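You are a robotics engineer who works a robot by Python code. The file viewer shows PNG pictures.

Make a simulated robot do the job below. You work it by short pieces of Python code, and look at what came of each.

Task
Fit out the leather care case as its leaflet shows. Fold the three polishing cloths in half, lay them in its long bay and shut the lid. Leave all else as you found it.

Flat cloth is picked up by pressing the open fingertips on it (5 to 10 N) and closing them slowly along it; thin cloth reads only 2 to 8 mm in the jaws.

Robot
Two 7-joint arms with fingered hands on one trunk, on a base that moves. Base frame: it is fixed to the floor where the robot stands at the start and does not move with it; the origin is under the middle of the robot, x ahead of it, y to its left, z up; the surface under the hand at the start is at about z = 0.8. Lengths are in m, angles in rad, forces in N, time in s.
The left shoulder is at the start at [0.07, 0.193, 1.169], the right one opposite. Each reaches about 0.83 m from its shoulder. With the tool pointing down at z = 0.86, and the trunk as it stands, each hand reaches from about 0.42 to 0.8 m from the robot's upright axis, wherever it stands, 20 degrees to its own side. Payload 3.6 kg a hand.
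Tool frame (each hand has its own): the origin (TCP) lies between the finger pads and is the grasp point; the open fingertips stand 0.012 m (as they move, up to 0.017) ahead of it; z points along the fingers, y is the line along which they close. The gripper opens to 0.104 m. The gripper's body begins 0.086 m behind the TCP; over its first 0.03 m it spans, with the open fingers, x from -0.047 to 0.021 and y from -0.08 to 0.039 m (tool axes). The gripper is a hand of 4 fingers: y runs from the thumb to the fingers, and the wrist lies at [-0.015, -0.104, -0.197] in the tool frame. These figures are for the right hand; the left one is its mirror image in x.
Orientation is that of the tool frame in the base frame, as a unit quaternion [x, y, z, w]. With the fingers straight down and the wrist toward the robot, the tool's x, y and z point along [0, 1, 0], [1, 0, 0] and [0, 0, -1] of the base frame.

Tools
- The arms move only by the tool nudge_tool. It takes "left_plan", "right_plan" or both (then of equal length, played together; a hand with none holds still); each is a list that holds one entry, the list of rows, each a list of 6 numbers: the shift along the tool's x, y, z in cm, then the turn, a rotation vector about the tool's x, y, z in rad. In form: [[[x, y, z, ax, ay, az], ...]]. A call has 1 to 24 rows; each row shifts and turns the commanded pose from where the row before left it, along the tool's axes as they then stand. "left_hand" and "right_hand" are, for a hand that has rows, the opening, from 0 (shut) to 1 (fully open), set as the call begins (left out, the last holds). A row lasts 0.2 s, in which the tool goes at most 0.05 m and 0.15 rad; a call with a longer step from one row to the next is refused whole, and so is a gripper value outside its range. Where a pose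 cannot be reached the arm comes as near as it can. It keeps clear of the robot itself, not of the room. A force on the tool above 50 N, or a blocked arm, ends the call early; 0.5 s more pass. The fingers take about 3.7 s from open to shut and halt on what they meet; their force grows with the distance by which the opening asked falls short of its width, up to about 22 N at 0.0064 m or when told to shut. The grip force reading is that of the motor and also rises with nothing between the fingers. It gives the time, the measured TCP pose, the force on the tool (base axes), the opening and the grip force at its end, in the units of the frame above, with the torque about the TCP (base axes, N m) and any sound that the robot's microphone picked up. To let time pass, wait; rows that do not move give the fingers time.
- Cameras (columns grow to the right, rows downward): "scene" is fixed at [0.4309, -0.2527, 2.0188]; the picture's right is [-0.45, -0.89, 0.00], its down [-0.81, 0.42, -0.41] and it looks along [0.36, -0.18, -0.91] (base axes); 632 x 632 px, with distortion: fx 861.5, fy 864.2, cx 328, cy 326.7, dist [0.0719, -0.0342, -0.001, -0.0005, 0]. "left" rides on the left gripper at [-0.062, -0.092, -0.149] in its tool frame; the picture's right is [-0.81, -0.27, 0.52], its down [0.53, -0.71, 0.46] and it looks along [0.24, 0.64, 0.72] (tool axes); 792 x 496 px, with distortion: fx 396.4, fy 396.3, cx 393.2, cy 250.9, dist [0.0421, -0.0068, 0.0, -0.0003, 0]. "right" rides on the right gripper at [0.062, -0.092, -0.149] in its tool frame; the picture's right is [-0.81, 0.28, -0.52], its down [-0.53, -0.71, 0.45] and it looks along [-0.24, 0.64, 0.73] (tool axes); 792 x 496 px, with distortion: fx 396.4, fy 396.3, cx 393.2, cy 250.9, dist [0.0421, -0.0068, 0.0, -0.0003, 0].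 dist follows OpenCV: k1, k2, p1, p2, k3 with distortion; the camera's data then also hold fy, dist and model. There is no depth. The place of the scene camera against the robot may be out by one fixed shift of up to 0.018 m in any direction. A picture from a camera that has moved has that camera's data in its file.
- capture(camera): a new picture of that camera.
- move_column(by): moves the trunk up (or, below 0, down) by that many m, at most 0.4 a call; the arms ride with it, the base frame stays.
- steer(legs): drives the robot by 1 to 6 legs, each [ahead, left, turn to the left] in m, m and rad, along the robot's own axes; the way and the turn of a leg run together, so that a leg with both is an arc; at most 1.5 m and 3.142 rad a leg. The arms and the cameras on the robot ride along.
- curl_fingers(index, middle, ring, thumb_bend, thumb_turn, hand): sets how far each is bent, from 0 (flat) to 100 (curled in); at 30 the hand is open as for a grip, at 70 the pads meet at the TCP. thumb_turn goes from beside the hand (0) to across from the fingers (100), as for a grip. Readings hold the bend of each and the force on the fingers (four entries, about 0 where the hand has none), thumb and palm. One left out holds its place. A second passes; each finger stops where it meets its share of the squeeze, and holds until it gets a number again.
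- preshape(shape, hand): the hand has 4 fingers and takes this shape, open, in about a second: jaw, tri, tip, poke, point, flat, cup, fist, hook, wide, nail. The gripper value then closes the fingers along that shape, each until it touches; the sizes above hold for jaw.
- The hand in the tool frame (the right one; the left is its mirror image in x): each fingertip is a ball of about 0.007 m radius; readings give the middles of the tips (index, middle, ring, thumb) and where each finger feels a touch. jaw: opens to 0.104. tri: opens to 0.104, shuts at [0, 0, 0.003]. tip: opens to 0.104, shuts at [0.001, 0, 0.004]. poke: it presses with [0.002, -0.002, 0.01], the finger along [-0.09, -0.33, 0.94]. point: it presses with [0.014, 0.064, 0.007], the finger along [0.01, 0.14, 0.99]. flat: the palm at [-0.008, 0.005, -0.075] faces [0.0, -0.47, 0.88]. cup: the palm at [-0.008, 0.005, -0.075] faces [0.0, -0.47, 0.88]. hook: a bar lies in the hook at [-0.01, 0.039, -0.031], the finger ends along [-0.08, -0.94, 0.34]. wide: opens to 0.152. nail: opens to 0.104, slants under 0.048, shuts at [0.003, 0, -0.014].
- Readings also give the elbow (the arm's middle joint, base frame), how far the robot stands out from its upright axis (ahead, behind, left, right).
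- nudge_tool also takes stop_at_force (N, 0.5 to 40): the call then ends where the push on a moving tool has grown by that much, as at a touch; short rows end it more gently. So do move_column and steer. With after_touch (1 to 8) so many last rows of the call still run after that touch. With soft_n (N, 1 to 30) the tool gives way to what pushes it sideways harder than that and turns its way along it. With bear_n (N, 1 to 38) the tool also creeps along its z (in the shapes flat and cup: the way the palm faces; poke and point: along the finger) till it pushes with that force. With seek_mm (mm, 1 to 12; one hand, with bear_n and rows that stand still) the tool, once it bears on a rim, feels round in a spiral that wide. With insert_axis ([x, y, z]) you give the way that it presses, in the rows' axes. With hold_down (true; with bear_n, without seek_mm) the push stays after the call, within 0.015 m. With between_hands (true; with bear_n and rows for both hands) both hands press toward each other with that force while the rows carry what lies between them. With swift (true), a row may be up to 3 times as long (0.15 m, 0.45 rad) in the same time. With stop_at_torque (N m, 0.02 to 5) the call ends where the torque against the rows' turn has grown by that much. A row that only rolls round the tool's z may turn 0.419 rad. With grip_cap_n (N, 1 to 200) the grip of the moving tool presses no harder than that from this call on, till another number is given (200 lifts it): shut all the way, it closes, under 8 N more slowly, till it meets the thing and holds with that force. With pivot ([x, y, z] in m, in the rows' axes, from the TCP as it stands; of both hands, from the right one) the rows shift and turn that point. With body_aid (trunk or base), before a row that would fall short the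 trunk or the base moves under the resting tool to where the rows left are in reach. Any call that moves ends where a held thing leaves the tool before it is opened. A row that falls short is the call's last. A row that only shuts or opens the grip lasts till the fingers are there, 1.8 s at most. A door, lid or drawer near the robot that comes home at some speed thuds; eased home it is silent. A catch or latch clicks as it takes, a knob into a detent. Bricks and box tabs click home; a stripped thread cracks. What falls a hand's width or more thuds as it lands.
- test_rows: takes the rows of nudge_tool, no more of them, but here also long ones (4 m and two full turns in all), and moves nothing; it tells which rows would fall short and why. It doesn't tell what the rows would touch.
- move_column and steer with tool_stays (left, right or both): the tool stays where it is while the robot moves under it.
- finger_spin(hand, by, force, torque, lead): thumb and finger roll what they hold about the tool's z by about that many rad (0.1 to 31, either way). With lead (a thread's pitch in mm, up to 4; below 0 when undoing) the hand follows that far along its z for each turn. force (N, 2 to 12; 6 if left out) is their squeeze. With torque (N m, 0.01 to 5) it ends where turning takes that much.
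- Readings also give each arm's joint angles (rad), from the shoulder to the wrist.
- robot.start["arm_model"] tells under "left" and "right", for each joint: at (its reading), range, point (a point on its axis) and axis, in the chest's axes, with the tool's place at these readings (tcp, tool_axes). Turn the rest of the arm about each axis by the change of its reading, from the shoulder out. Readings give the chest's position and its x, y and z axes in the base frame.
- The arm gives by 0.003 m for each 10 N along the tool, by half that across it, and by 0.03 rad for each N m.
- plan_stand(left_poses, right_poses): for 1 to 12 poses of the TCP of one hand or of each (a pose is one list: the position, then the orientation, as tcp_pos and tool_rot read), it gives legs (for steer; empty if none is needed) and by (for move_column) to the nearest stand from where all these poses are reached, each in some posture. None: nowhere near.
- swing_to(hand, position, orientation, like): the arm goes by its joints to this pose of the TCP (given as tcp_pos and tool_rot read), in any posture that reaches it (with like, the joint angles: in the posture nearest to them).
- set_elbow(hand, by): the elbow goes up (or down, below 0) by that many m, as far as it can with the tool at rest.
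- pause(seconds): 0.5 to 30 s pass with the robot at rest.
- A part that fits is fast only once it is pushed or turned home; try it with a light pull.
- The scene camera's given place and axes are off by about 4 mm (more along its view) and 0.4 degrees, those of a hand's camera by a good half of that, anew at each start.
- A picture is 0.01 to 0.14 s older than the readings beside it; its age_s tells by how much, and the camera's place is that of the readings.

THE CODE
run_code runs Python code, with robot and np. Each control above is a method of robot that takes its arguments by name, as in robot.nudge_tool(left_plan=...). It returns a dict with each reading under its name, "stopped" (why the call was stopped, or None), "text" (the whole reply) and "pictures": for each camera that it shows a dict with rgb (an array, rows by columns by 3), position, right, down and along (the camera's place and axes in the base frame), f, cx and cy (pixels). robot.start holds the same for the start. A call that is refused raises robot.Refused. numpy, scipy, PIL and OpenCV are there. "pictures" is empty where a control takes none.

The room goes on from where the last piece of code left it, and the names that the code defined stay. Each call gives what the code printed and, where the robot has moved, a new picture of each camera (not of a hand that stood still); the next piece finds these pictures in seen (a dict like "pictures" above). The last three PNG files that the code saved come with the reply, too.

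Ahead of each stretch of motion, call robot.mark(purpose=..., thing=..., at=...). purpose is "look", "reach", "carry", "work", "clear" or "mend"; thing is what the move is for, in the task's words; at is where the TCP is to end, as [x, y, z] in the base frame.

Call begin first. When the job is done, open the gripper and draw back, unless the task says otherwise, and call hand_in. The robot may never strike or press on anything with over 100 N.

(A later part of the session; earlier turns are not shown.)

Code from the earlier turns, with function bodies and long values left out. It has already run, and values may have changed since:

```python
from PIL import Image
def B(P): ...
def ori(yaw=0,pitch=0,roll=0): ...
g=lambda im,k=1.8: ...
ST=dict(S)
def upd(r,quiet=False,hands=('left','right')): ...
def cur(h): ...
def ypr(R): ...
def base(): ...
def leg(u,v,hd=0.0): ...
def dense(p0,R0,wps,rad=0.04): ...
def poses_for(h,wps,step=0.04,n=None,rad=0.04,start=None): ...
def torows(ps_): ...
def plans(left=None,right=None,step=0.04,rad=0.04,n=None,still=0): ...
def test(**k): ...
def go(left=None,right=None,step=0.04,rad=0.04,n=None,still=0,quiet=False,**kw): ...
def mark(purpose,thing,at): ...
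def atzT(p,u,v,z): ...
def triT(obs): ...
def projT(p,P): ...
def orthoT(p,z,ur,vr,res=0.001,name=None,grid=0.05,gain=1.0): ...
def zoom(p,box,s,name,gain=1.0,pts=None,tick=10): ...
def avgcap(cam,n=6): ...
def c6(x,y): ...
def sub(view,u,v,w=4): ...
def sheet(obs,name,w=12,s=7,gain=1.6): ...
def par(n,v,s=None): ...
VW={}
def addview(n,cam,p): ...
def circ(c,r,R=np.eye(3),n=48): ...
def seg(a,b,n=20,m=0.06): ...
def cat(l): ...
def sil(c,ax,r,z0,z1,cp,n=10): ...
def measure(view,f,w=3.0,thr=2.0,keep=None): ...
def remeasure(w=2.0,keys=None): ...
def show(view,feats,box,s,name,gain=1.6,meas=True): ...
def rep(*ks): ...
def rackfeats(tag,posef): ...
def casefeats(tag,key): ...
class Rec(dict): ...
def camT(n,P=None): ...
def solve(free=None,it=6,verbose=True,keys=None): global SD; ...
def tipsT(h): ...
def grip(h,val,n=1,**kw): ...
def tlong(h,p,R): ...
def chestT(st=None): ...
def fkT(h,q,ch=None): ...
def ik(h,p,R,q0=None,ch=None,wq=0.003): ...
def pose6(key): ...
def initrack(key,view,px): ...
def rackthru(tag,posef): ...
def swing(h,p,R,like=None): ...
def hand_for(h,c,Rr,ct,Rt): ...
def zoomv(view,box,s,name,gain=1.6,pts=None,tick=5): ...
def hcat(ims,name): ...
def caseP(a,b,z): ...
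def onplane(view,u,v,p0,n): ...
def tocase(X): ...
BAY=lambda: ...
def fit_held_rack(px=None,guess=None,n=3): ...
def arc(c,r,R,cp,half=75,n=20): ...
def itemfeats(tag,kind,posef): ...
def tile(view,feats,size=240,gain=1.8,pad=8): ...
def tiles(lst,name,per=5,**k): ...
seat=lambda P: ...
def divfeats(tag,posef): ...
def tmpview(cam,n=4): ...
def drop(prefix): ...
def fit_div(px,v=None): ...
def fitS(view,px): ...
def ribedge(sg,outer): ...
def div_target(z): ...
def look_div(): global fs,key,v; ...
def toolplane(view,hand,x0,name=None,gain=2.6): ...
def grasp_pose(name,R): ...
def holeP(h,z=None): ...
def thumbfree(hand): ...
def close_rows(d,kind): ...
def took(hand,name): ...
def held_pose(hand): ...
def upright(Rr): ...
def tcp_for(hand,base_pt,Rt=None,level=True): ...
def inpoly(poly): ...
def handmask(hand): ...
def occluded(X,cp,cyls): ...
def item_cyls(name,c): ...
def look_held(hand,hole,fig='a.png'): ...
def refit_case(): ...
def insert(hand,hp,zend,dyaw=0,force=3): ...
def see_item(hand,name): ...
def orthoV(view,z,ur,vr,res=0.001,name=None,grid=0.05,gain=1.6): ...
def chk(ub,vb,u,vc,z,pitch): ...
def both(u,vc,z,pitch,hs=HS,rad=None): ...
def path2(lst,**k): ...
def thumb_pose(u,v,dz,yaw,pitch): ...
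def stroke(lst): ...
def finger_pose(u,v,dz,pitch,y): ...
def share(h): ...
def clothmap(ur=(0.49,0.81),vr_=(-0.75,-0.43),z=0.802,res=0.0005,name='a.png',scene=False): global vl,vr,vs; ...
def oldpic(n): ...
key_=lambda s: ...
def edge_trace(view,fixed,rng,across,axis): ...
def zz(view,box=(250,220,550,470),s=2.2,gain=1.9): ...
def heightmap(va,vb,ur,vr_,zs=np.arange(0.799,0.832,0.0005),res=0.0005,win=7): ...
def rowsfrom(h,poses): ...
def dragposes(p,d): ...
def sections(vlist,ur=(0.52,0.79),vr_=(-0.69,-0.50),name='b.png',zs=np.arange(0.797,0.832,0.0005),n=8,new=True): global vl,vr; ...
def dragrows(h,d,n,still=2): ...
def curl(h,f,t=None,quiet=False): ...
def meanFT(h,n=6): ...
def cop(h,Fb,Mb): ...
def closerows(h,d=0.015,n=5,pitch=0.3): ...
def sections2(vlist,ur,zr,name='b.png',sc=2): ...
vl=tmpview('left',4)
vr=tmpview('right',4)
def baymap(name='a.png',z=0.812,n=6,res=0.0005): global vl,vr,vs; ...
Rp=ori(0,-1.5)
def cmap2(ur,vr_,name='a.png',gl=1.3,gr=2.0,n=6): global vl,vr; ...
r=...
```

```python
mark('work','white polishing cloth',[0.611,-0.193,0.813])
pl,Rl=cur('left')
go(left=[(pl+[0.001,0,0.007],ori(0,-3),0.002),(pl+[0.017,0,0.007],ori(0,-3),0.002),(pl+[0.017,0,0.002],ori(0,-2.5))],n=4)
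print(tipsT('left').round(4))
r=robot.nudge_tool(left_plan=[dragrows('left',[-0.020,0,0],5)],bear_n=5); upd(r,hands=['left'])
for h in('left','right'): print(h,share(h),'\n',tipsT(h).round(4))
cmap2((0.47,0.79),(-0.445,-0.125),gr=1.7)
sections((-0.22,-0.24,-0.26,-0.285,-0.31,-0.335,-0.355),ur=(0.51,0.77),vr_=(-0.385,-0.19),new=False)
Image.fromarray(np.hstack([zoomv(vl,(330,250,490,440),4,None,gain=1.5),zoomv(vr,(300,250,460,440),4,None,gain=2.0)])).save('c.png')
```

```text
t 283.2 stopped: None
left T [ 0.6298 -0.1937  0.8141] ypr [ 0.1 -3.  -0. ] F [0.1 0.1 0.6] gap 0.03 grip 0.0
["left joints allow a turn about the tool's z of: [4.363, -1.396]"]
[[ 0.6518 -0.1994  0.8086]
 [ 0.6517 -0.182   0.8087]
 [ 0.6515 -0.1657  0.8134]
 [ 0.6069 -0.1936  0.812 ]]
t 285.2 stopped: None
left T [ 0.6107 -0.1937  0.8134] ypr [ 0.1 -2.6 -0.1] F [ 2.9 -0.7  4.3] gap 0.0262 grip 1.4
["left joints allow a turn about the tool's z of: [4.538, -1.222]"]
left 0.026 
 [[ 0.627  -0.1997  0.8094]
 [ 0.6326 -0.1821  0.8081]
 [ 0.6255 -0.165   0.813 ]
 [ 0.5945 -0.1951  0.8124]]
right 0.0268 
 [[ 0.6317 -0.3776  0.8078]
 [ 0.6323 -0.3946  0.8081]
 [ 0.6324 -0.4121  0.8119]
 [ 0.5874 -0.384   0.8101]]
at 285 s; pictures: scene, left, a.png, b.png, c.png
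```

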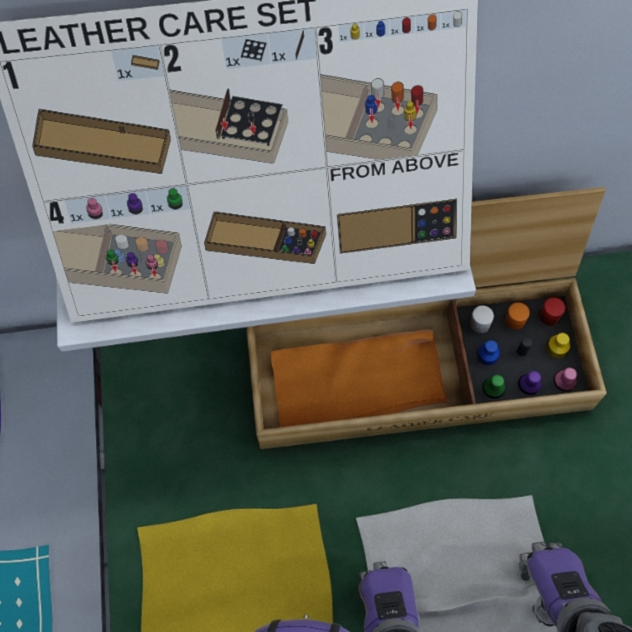

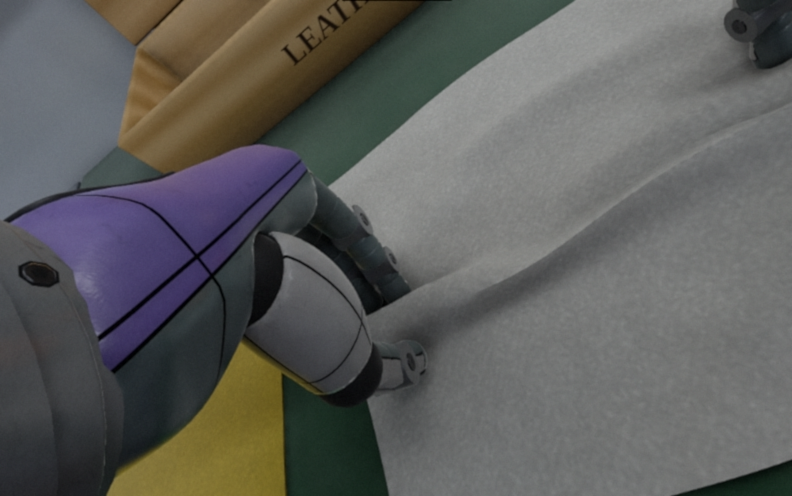

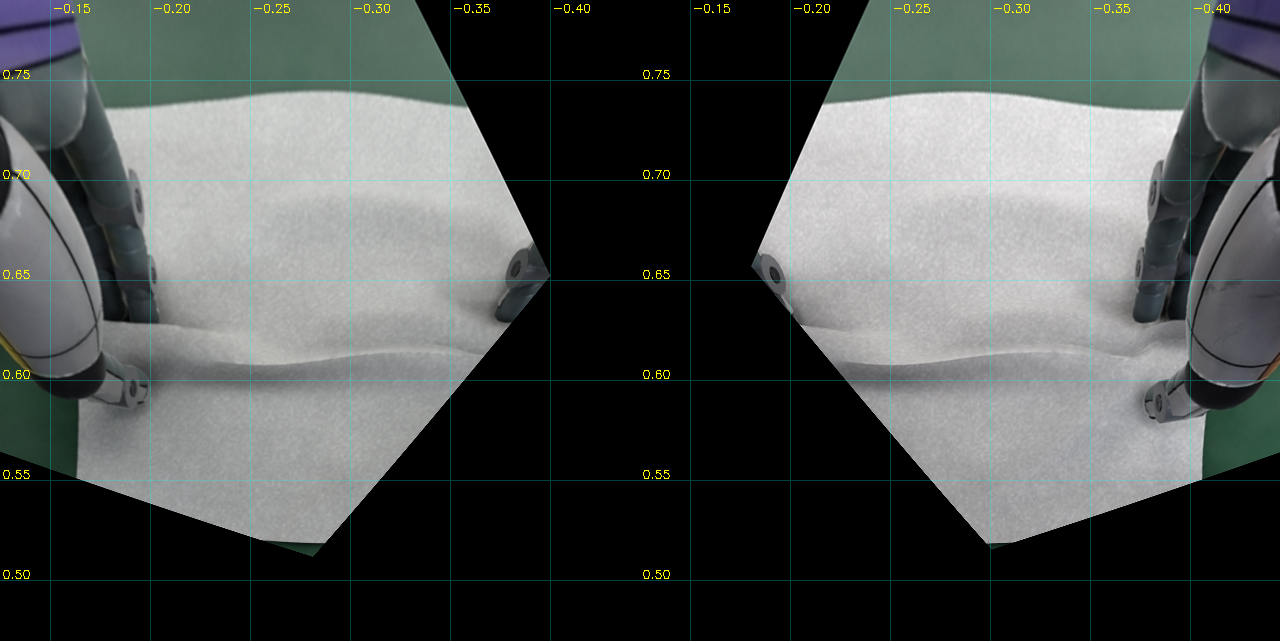

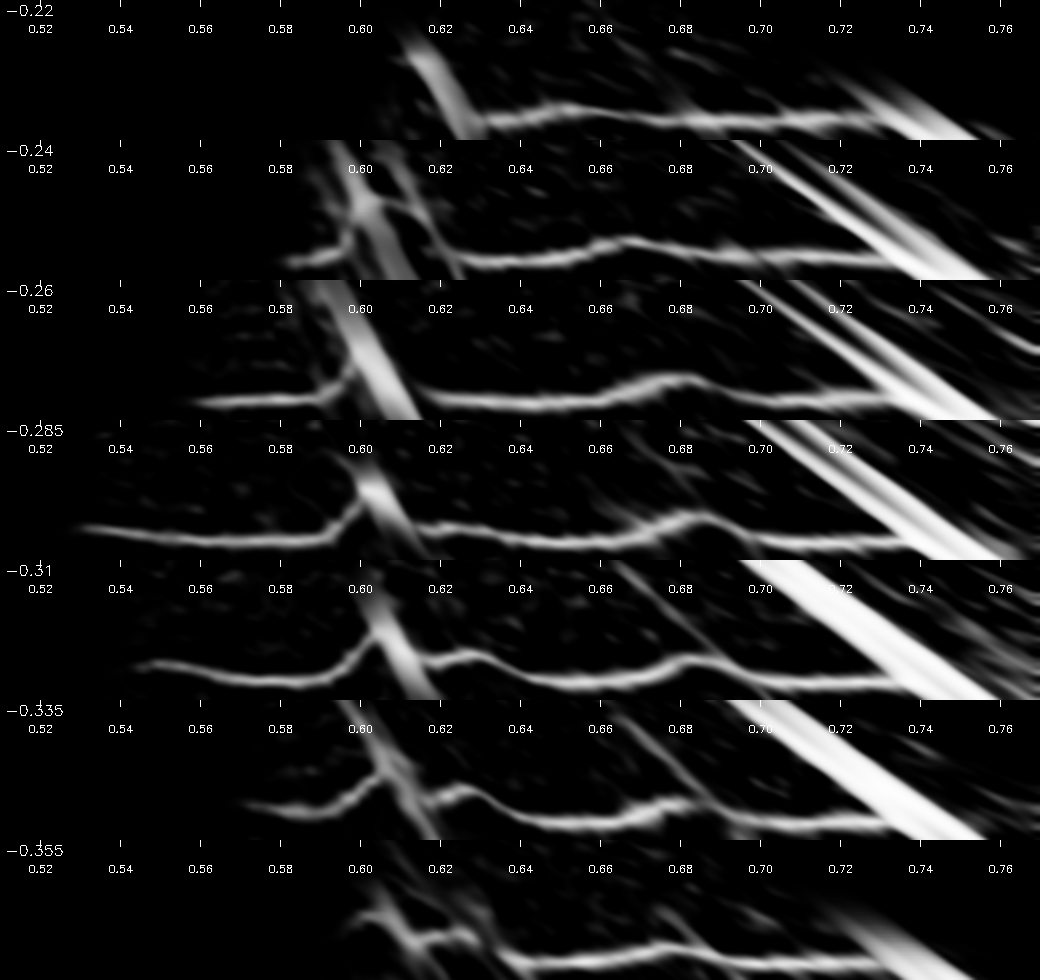

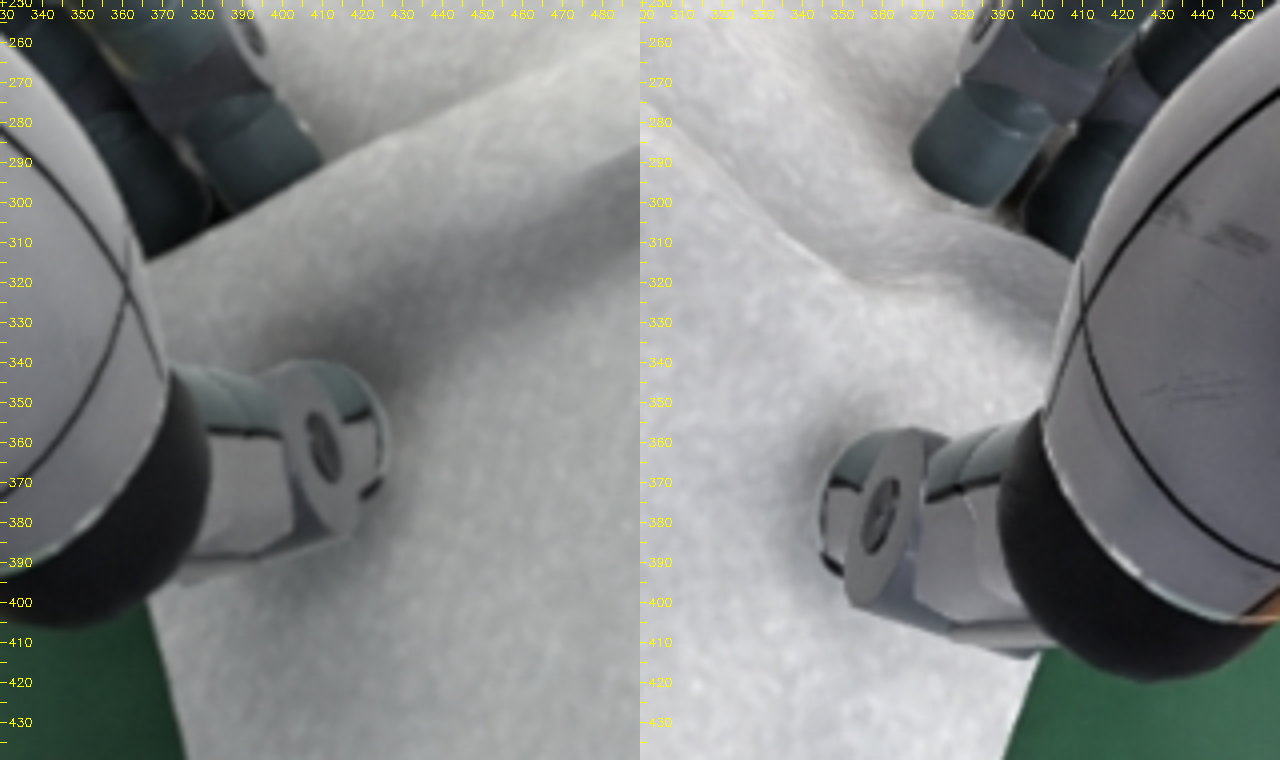

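```python
mark('work','white polishing cloth',[0.62,-0.193,0.812])
r=robot.nudge_tool(left_plan=[closerows('left',0.011)],right_plan=[closerows('right',0.013)],bear_n=5,left_hand=0,right_hand=0); upd(r)
for h in('left','right'): print(h,share(h),ST[h+'_bend'],ST[h+'_fingertips'],r.get(h+'_touch'),'\n',tipsT(h).round(4))
cmap2((0.47,0.79),(-0.445,-0.125),gr=1.7)
sections((-0.22,-0.24,-0.26,-0.285,-0.31,-0.335,-0.355),ur=(0.51,0.77),vr_=(-0.385,-0.19),new=False)
Image.fromarray(np.hstack([zoomv(vl,(330,250,490,440),4,None,gain=1.5),zoomv(vr,(300,250,460,440),4,None,gain=2.0)])).save('c.png')
```

```text
t 287.2 stopped: None
left T [ 0.6198 -0.1942  0.8122] ypr [ 0.1  0.3 -0.4] F [-0.3 -2.1  1.6] gap 0.0057 grip 22.4
right T [ 0.6225 -0.383   0.8135] ypr [0.  0.2 0.3] F [ 0.  -0.3  6.7] gap 0.0038 grip 21.5
["left joints allow a turn about the tool's z of: [4.538, -1.222]", "right joints allow a turn about the tool's z of: [1.571, -4.189]"]
left -0.008 [68.0, 67.0, 68.0, 70.0, 100.0] [[-0.0045, 0.0098, 0.0041], [0.0114, 0.0126, 0.0016], [0.0281, 0.0103, 0.0002], [0.0009, -0.0026, 0.0018]] None 
 [[ 0.6296 -0.1987  0.8082]
 [ 0.6324 -0.1828  0.8106]
 [ 0.6301 -0.1661  0.8119]
 [ 0.6172 -0.1933  0.8104]]
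right 0.0116 [71.0, 72.0, 72.0, 63.0, 100.0] [[0.0048, 0.0, 0.0026], [-0.0108, 0.0008, 0.0025], [-0.0282, 0.0, -0.0004], [-0.0016, -0.0154, 0.002]] None 
 [[ 0.6225 -0.3782  0.8109]
 [ 0.6233 -0.3938  0.8109]
 [ 0.6226 -0.4112  0.8138]
 [ 0.6071 -0.3846  0.8114]]
at 287 s; pictures: scene, right, left, a.png, b.png, c.png
```

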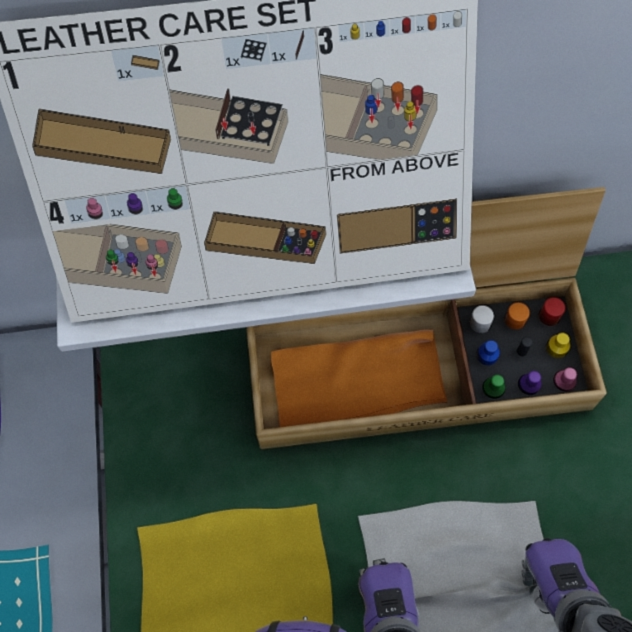

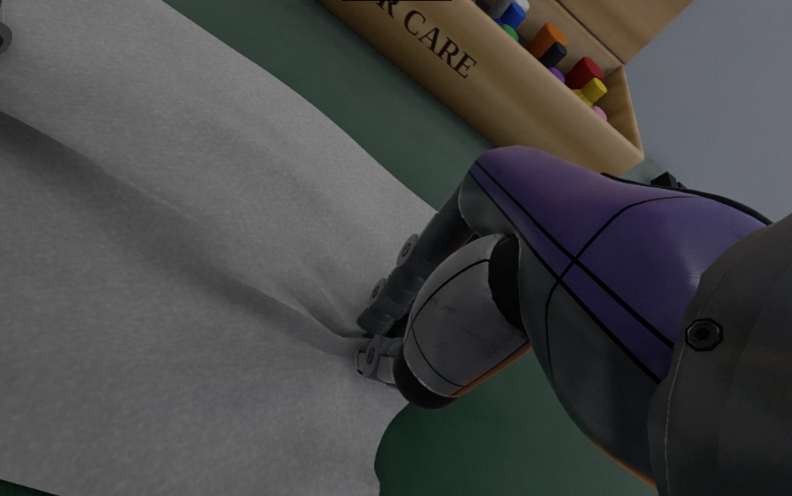

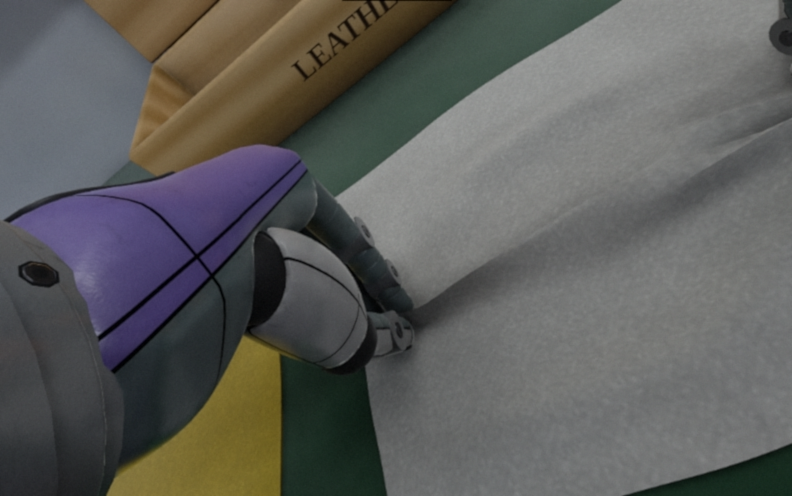

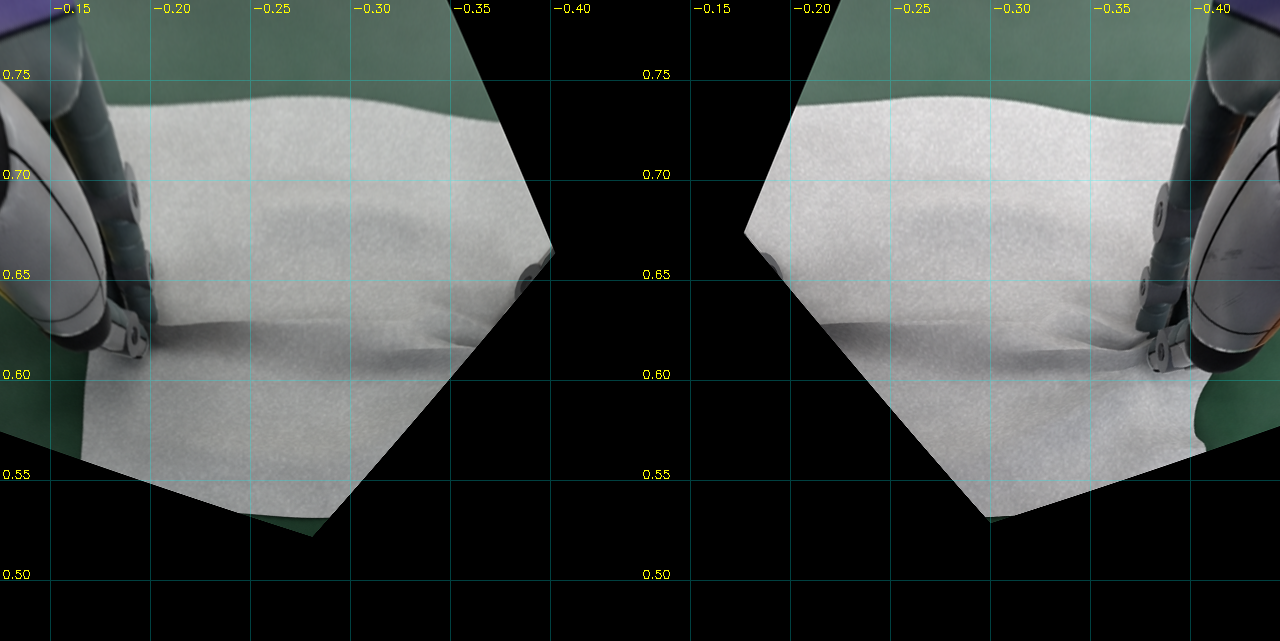

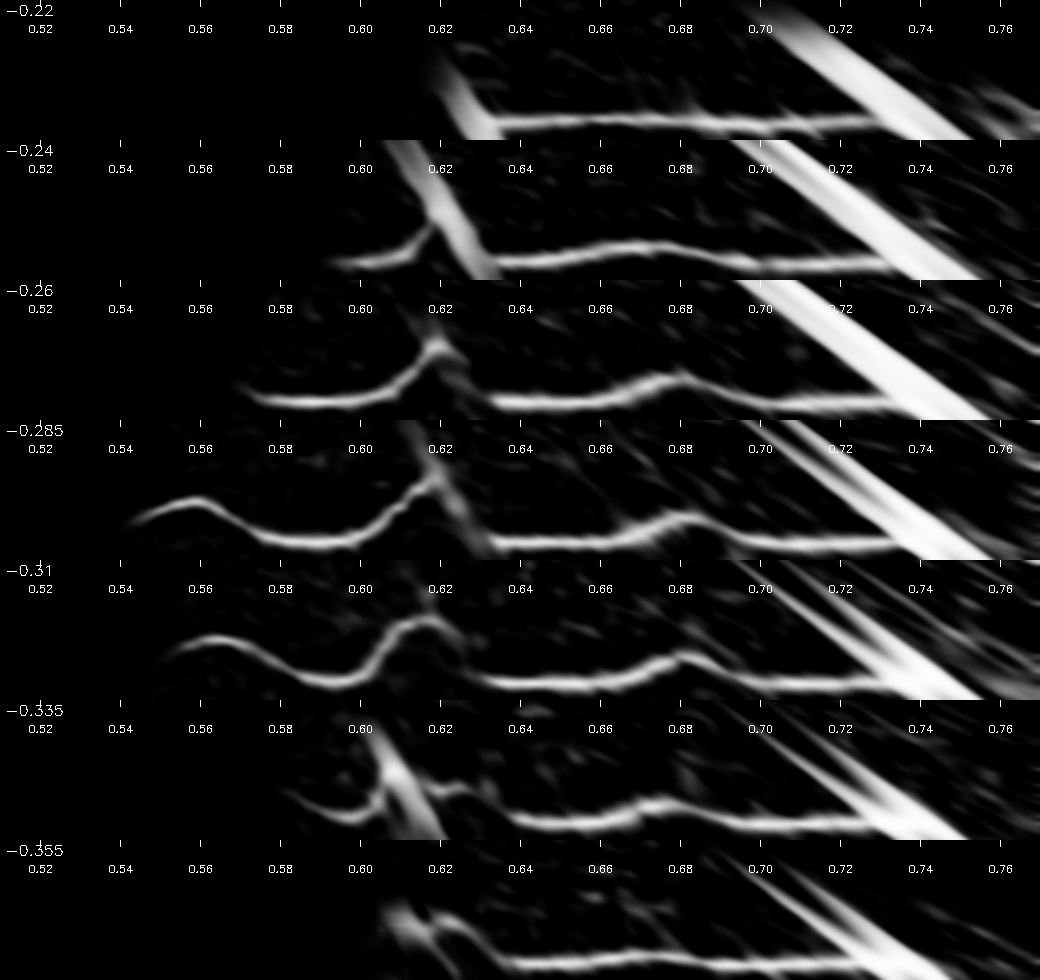

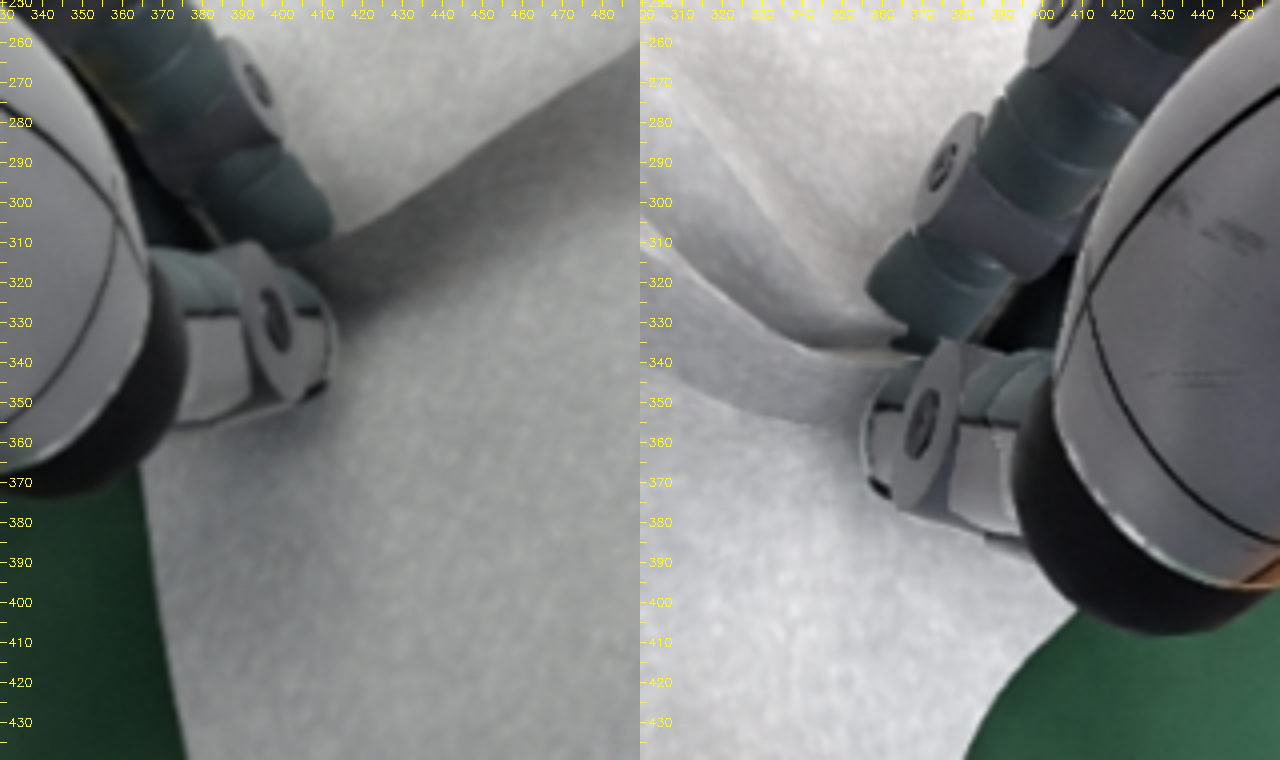

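```python
mark('carry','white polishing cloth',[0.62,-0.194,0.842])
rw=[[0,0,-0.2,0,0,0],[0,0,-0.3,0,0,0]]+[[0,0,-0.5,0,0,0]]*5
r=robot.nudge_tool(left_plan=[rw],right_plan=[rw]); upd(r)
for h in('left','right'): print(h,ST[h+'_bend'],ST[h+'_fingertips'])
vl=tmpview('left',4); vr=tmpview('right',4)
Image.fromarray(np.hstack([zoomv(vl,(330,250,490,440),4,None,gain=1.5),zoomv(vr,(300,250,460,440),4,None,gain=2.0)])).save('c.png')
```

```text
t 289.3 stopped: None
left T [ 0.6205 -0.1939  0.8419] ypr [ 0.1  0.2 -0.3] F [ 0.8 -1.  -0.2] gap 0.0057 grip 21.9
right T [ 0.6227 -0.3828  0.8413] ypr [0.  0.1 0.3] F [ 0.1  0.8 -0.1] gap 0.0 grip 22.3
["left joints allow a turn about the tool's z of: [4.538, -1.222]", "right joints allow a turn about the tool's z of: [1.571, -4.189]"]
left [67.0, 67.0, 69.0, 70.0, 100.0] [[-0.0043, 0.0115, 0.0044], [0.0108, 0.0147, 0.0015], [0.0274, 0.0089, 0.0009], [0.0015, -0.0023, 0.0008]]
right [71.0, 72.0, 72.0, 66.0, 100.0] [[0.007, 0.0, 0.0031], [-0.0119, -0.0005, 0.004], [-0.0282, -0.001, 0.0001], [-0.0013, -0.0124, 0.0031]]
at 290 s; pictures: scene, right, left, c.png
```

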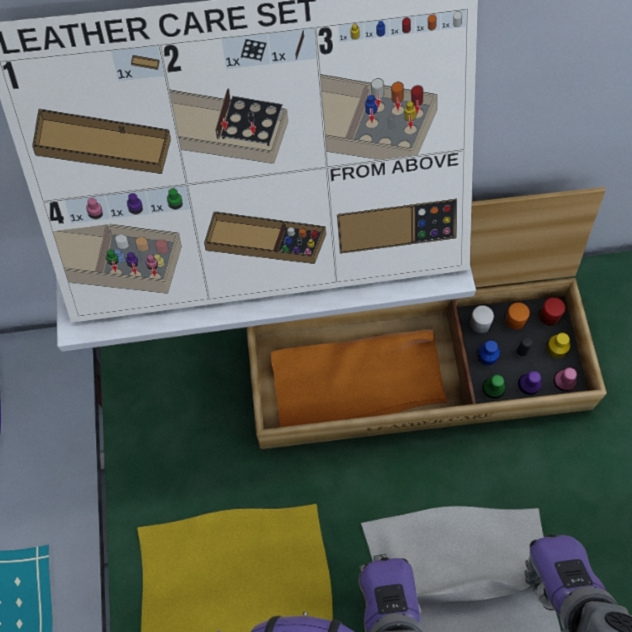

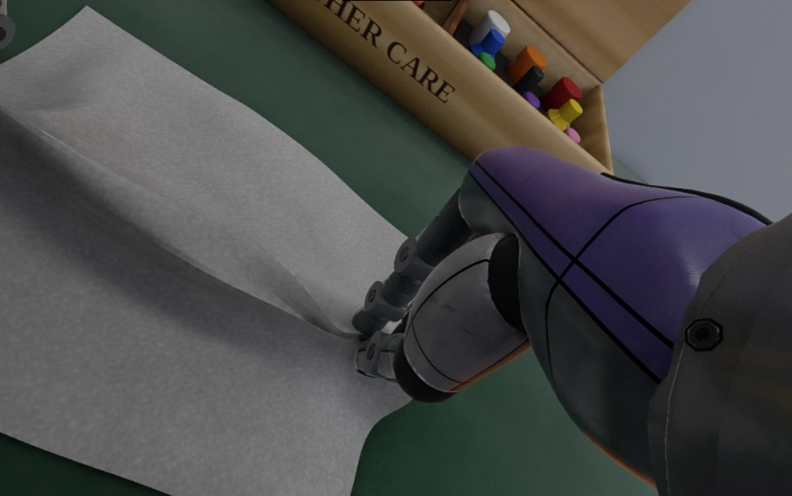

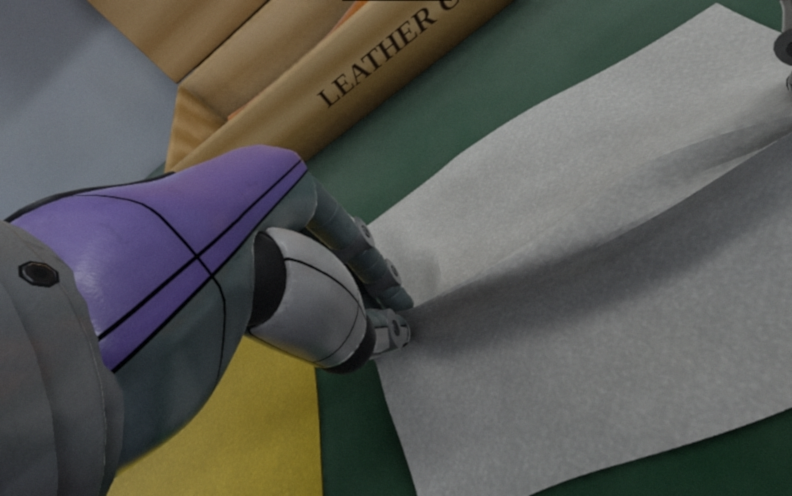

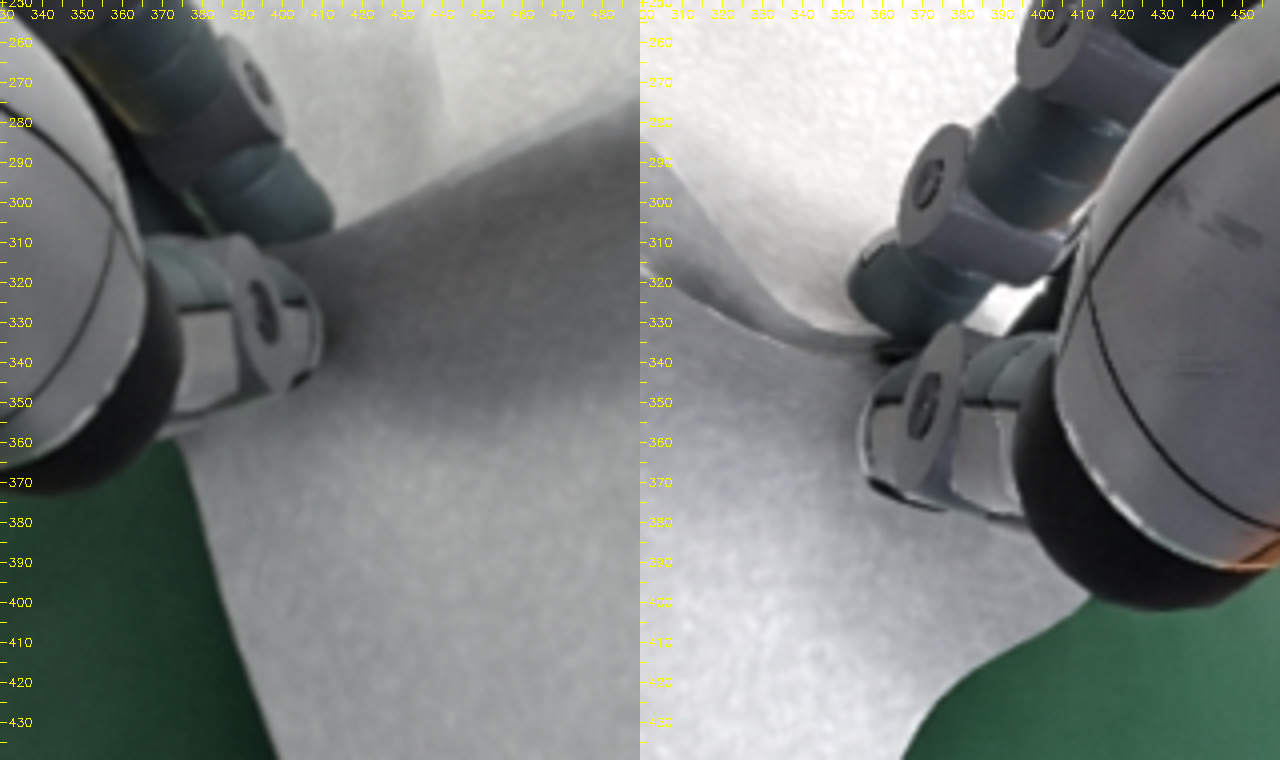

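```python
mark('carry','white polishing cloth',[0.72,-0.15,0.965])
go(**path2([(0.625,-0.288,0.93,4,0.0945,0.05),(0.72,-0.245,0.965,14,0.0945)]),n=14)
for h in('left','right'): print(h,ST[h+'_bend'],ST[h+'_fingertips'])
vl=tmpview('left',6); vr=tmpview('right',6); vs=tmpview('scene',4)
sections2((-0.205,-0.23,-0.26,-0.285),(0.66,0.78),(0.82,0.98))
Image.fromarray(np.vstack([g(VW[vl]['p']['rgb'],1.4),g(VW[vr]['p']['rgb'],2.0)])).resize((1188,1488),Image.BICUBIC).save('a.png')
```

```text
t 293.2 stopped: None
left T [ 0.7201 -0.1509  0.9652] ypr [-0.2 13.8  0.2] F [ 0.3 -0.6  0.3] gap 0.0057 grip 21.9
right T [ 0.7202 -0.3386  0.9644] ypr [ 0.1 14.  -0.4] F [-0.2  0.6 -0.1] gap 0.0 grip 21.9
["left joints allow a turn about the tool's z of: [4.014, -1.745]", "right joints allow a turn about the tool's z of: [1.745, -4.014]"]
left [67.0, 66.0, 69.0, 70.0, 100.0] [[-0.0043, 0.0115, 0.0044], [0.0107, 0.0133, 0.0018], [0.0274, 0.0089, 0.0009], [0.0021, -0.0002, 0.0009]]
right [71.0, 72.0, 72.0, 66.0, 100.0] [[0.007, 0.0, 0.0031], [-0.0119, -0.0005, 0.004], [-0.0282, -0.001, 0.0001], [-0.0013, -0.0124, 0.0031]]
at 295 s; pictures: scene, right, left, b.png, a.png
```

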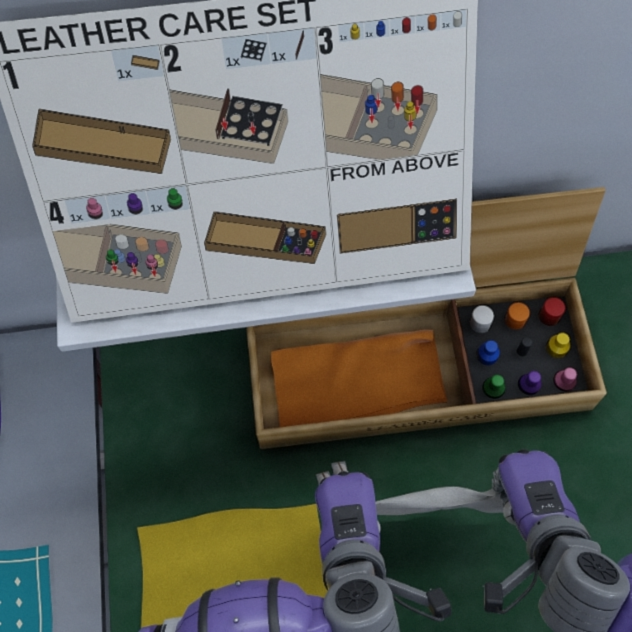

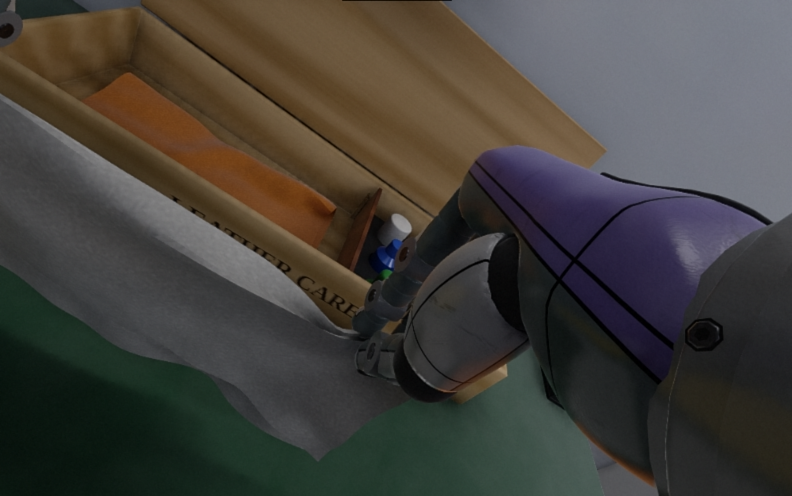

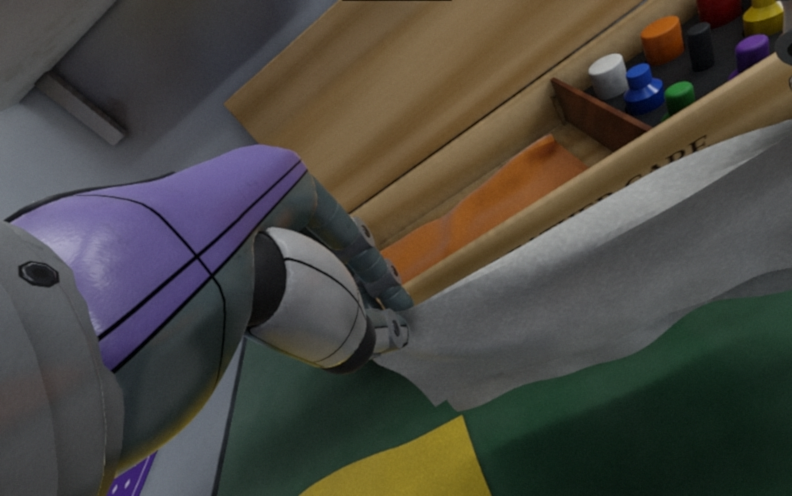

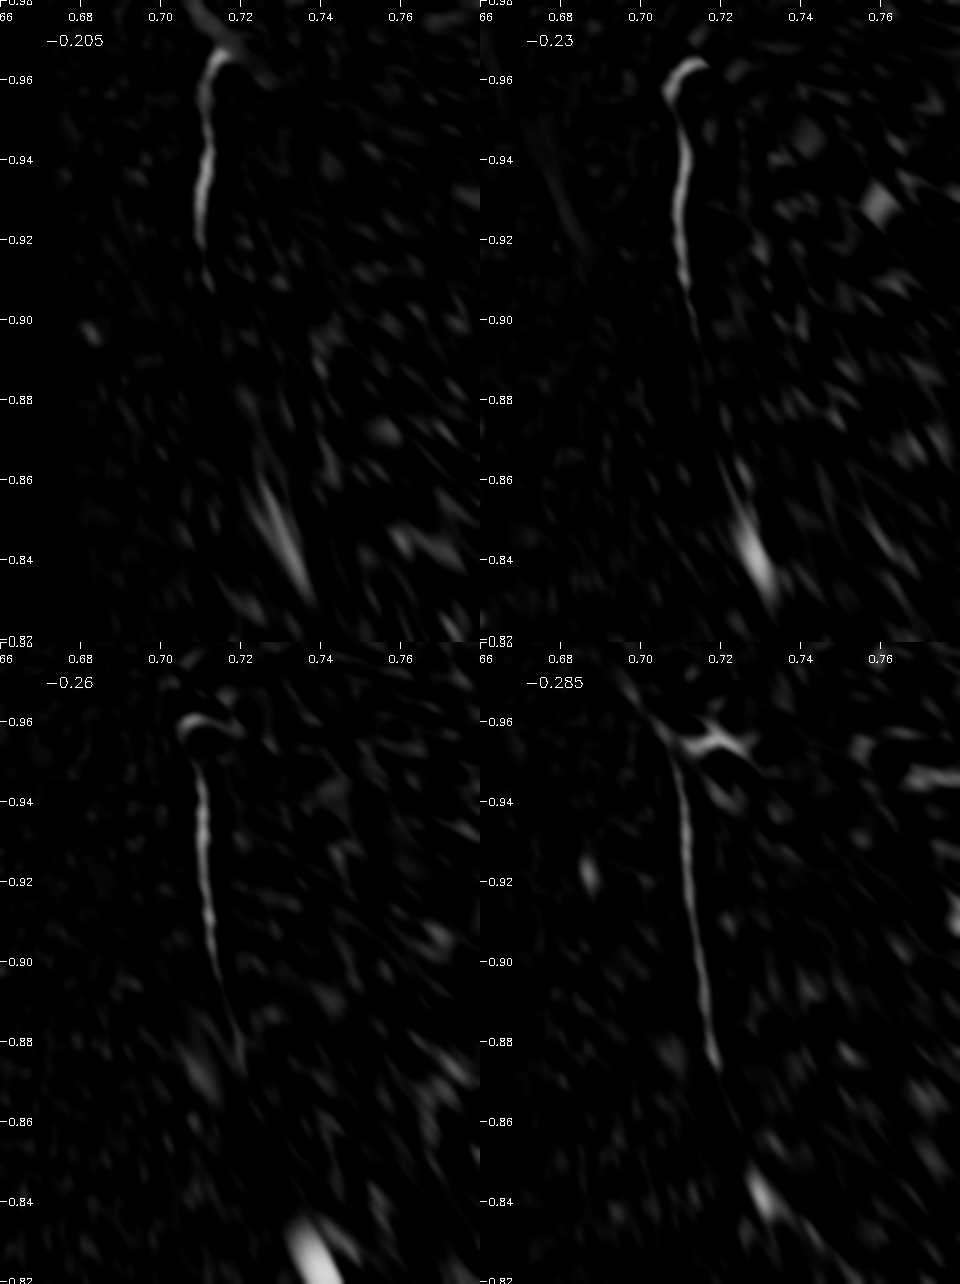

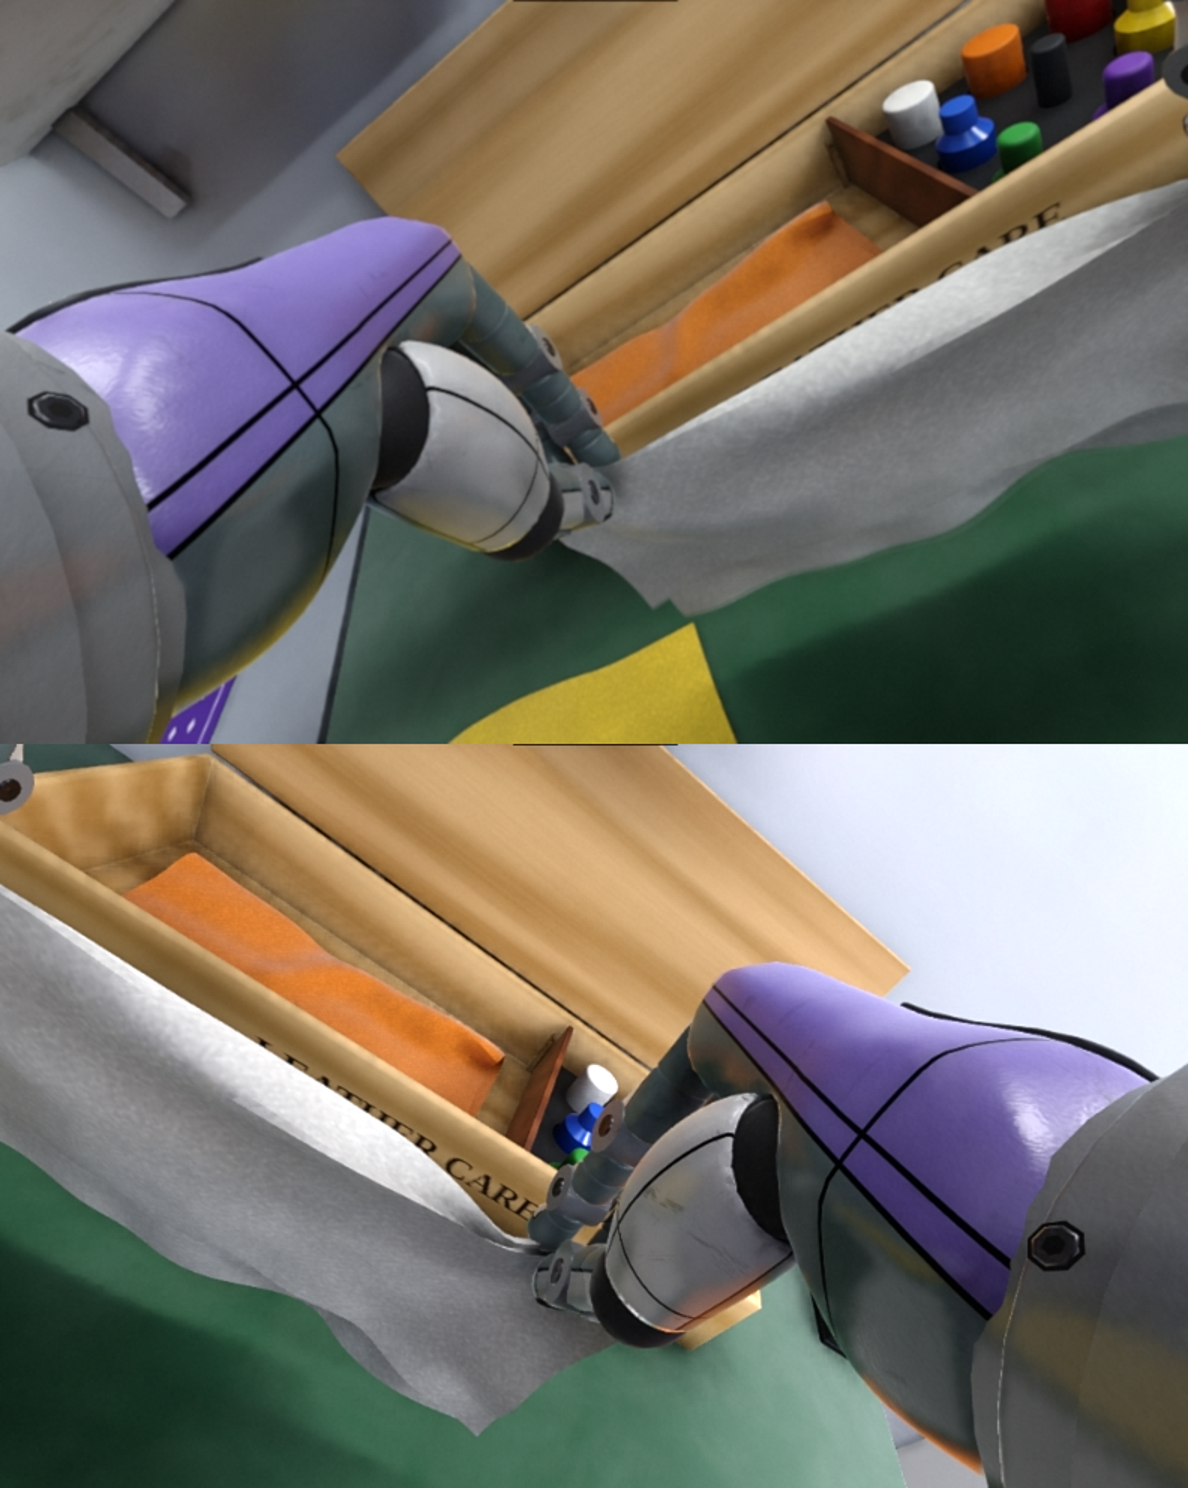

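```python
VC=-0.196; HW=0.0945
lay=[(0.80,VC,0.965,22,HW,0.05),(0.90,VC,0.93,25,HW,0.04),(0.970,VC,0.884,25,HW,0.03),(0.995,VC,0.840,25,HW)]
mark('carry','white polishing cloth',[0.995,VC+HW,0.840])
if test(**path2(lay),step=0.022): go(**path2(lay),step=0.022)
baymap()
```

```text
17 rows: every row is in reach
t 298.8 stopped: None
left T [ 0.9947 -0.1013  0.84  ] ypr [-0.  25.3 -0.2] F [-1.3 -0.6  1.4] gap 0.0054 grip 22.3
right T [ 0.9949 -0.2899  0.8399] ypr [-0.  24.9  0.1] F [-0.4  0.8 -0.1] gap 0.0 grip 22.2
["left joints allow a turn about the tool's z of: [0.349, -0.873]", "right joints allow a turn about the tool's z of: [0.698, -0.349]"]
at 299 s; pictures: scene, right, left, a.png
```

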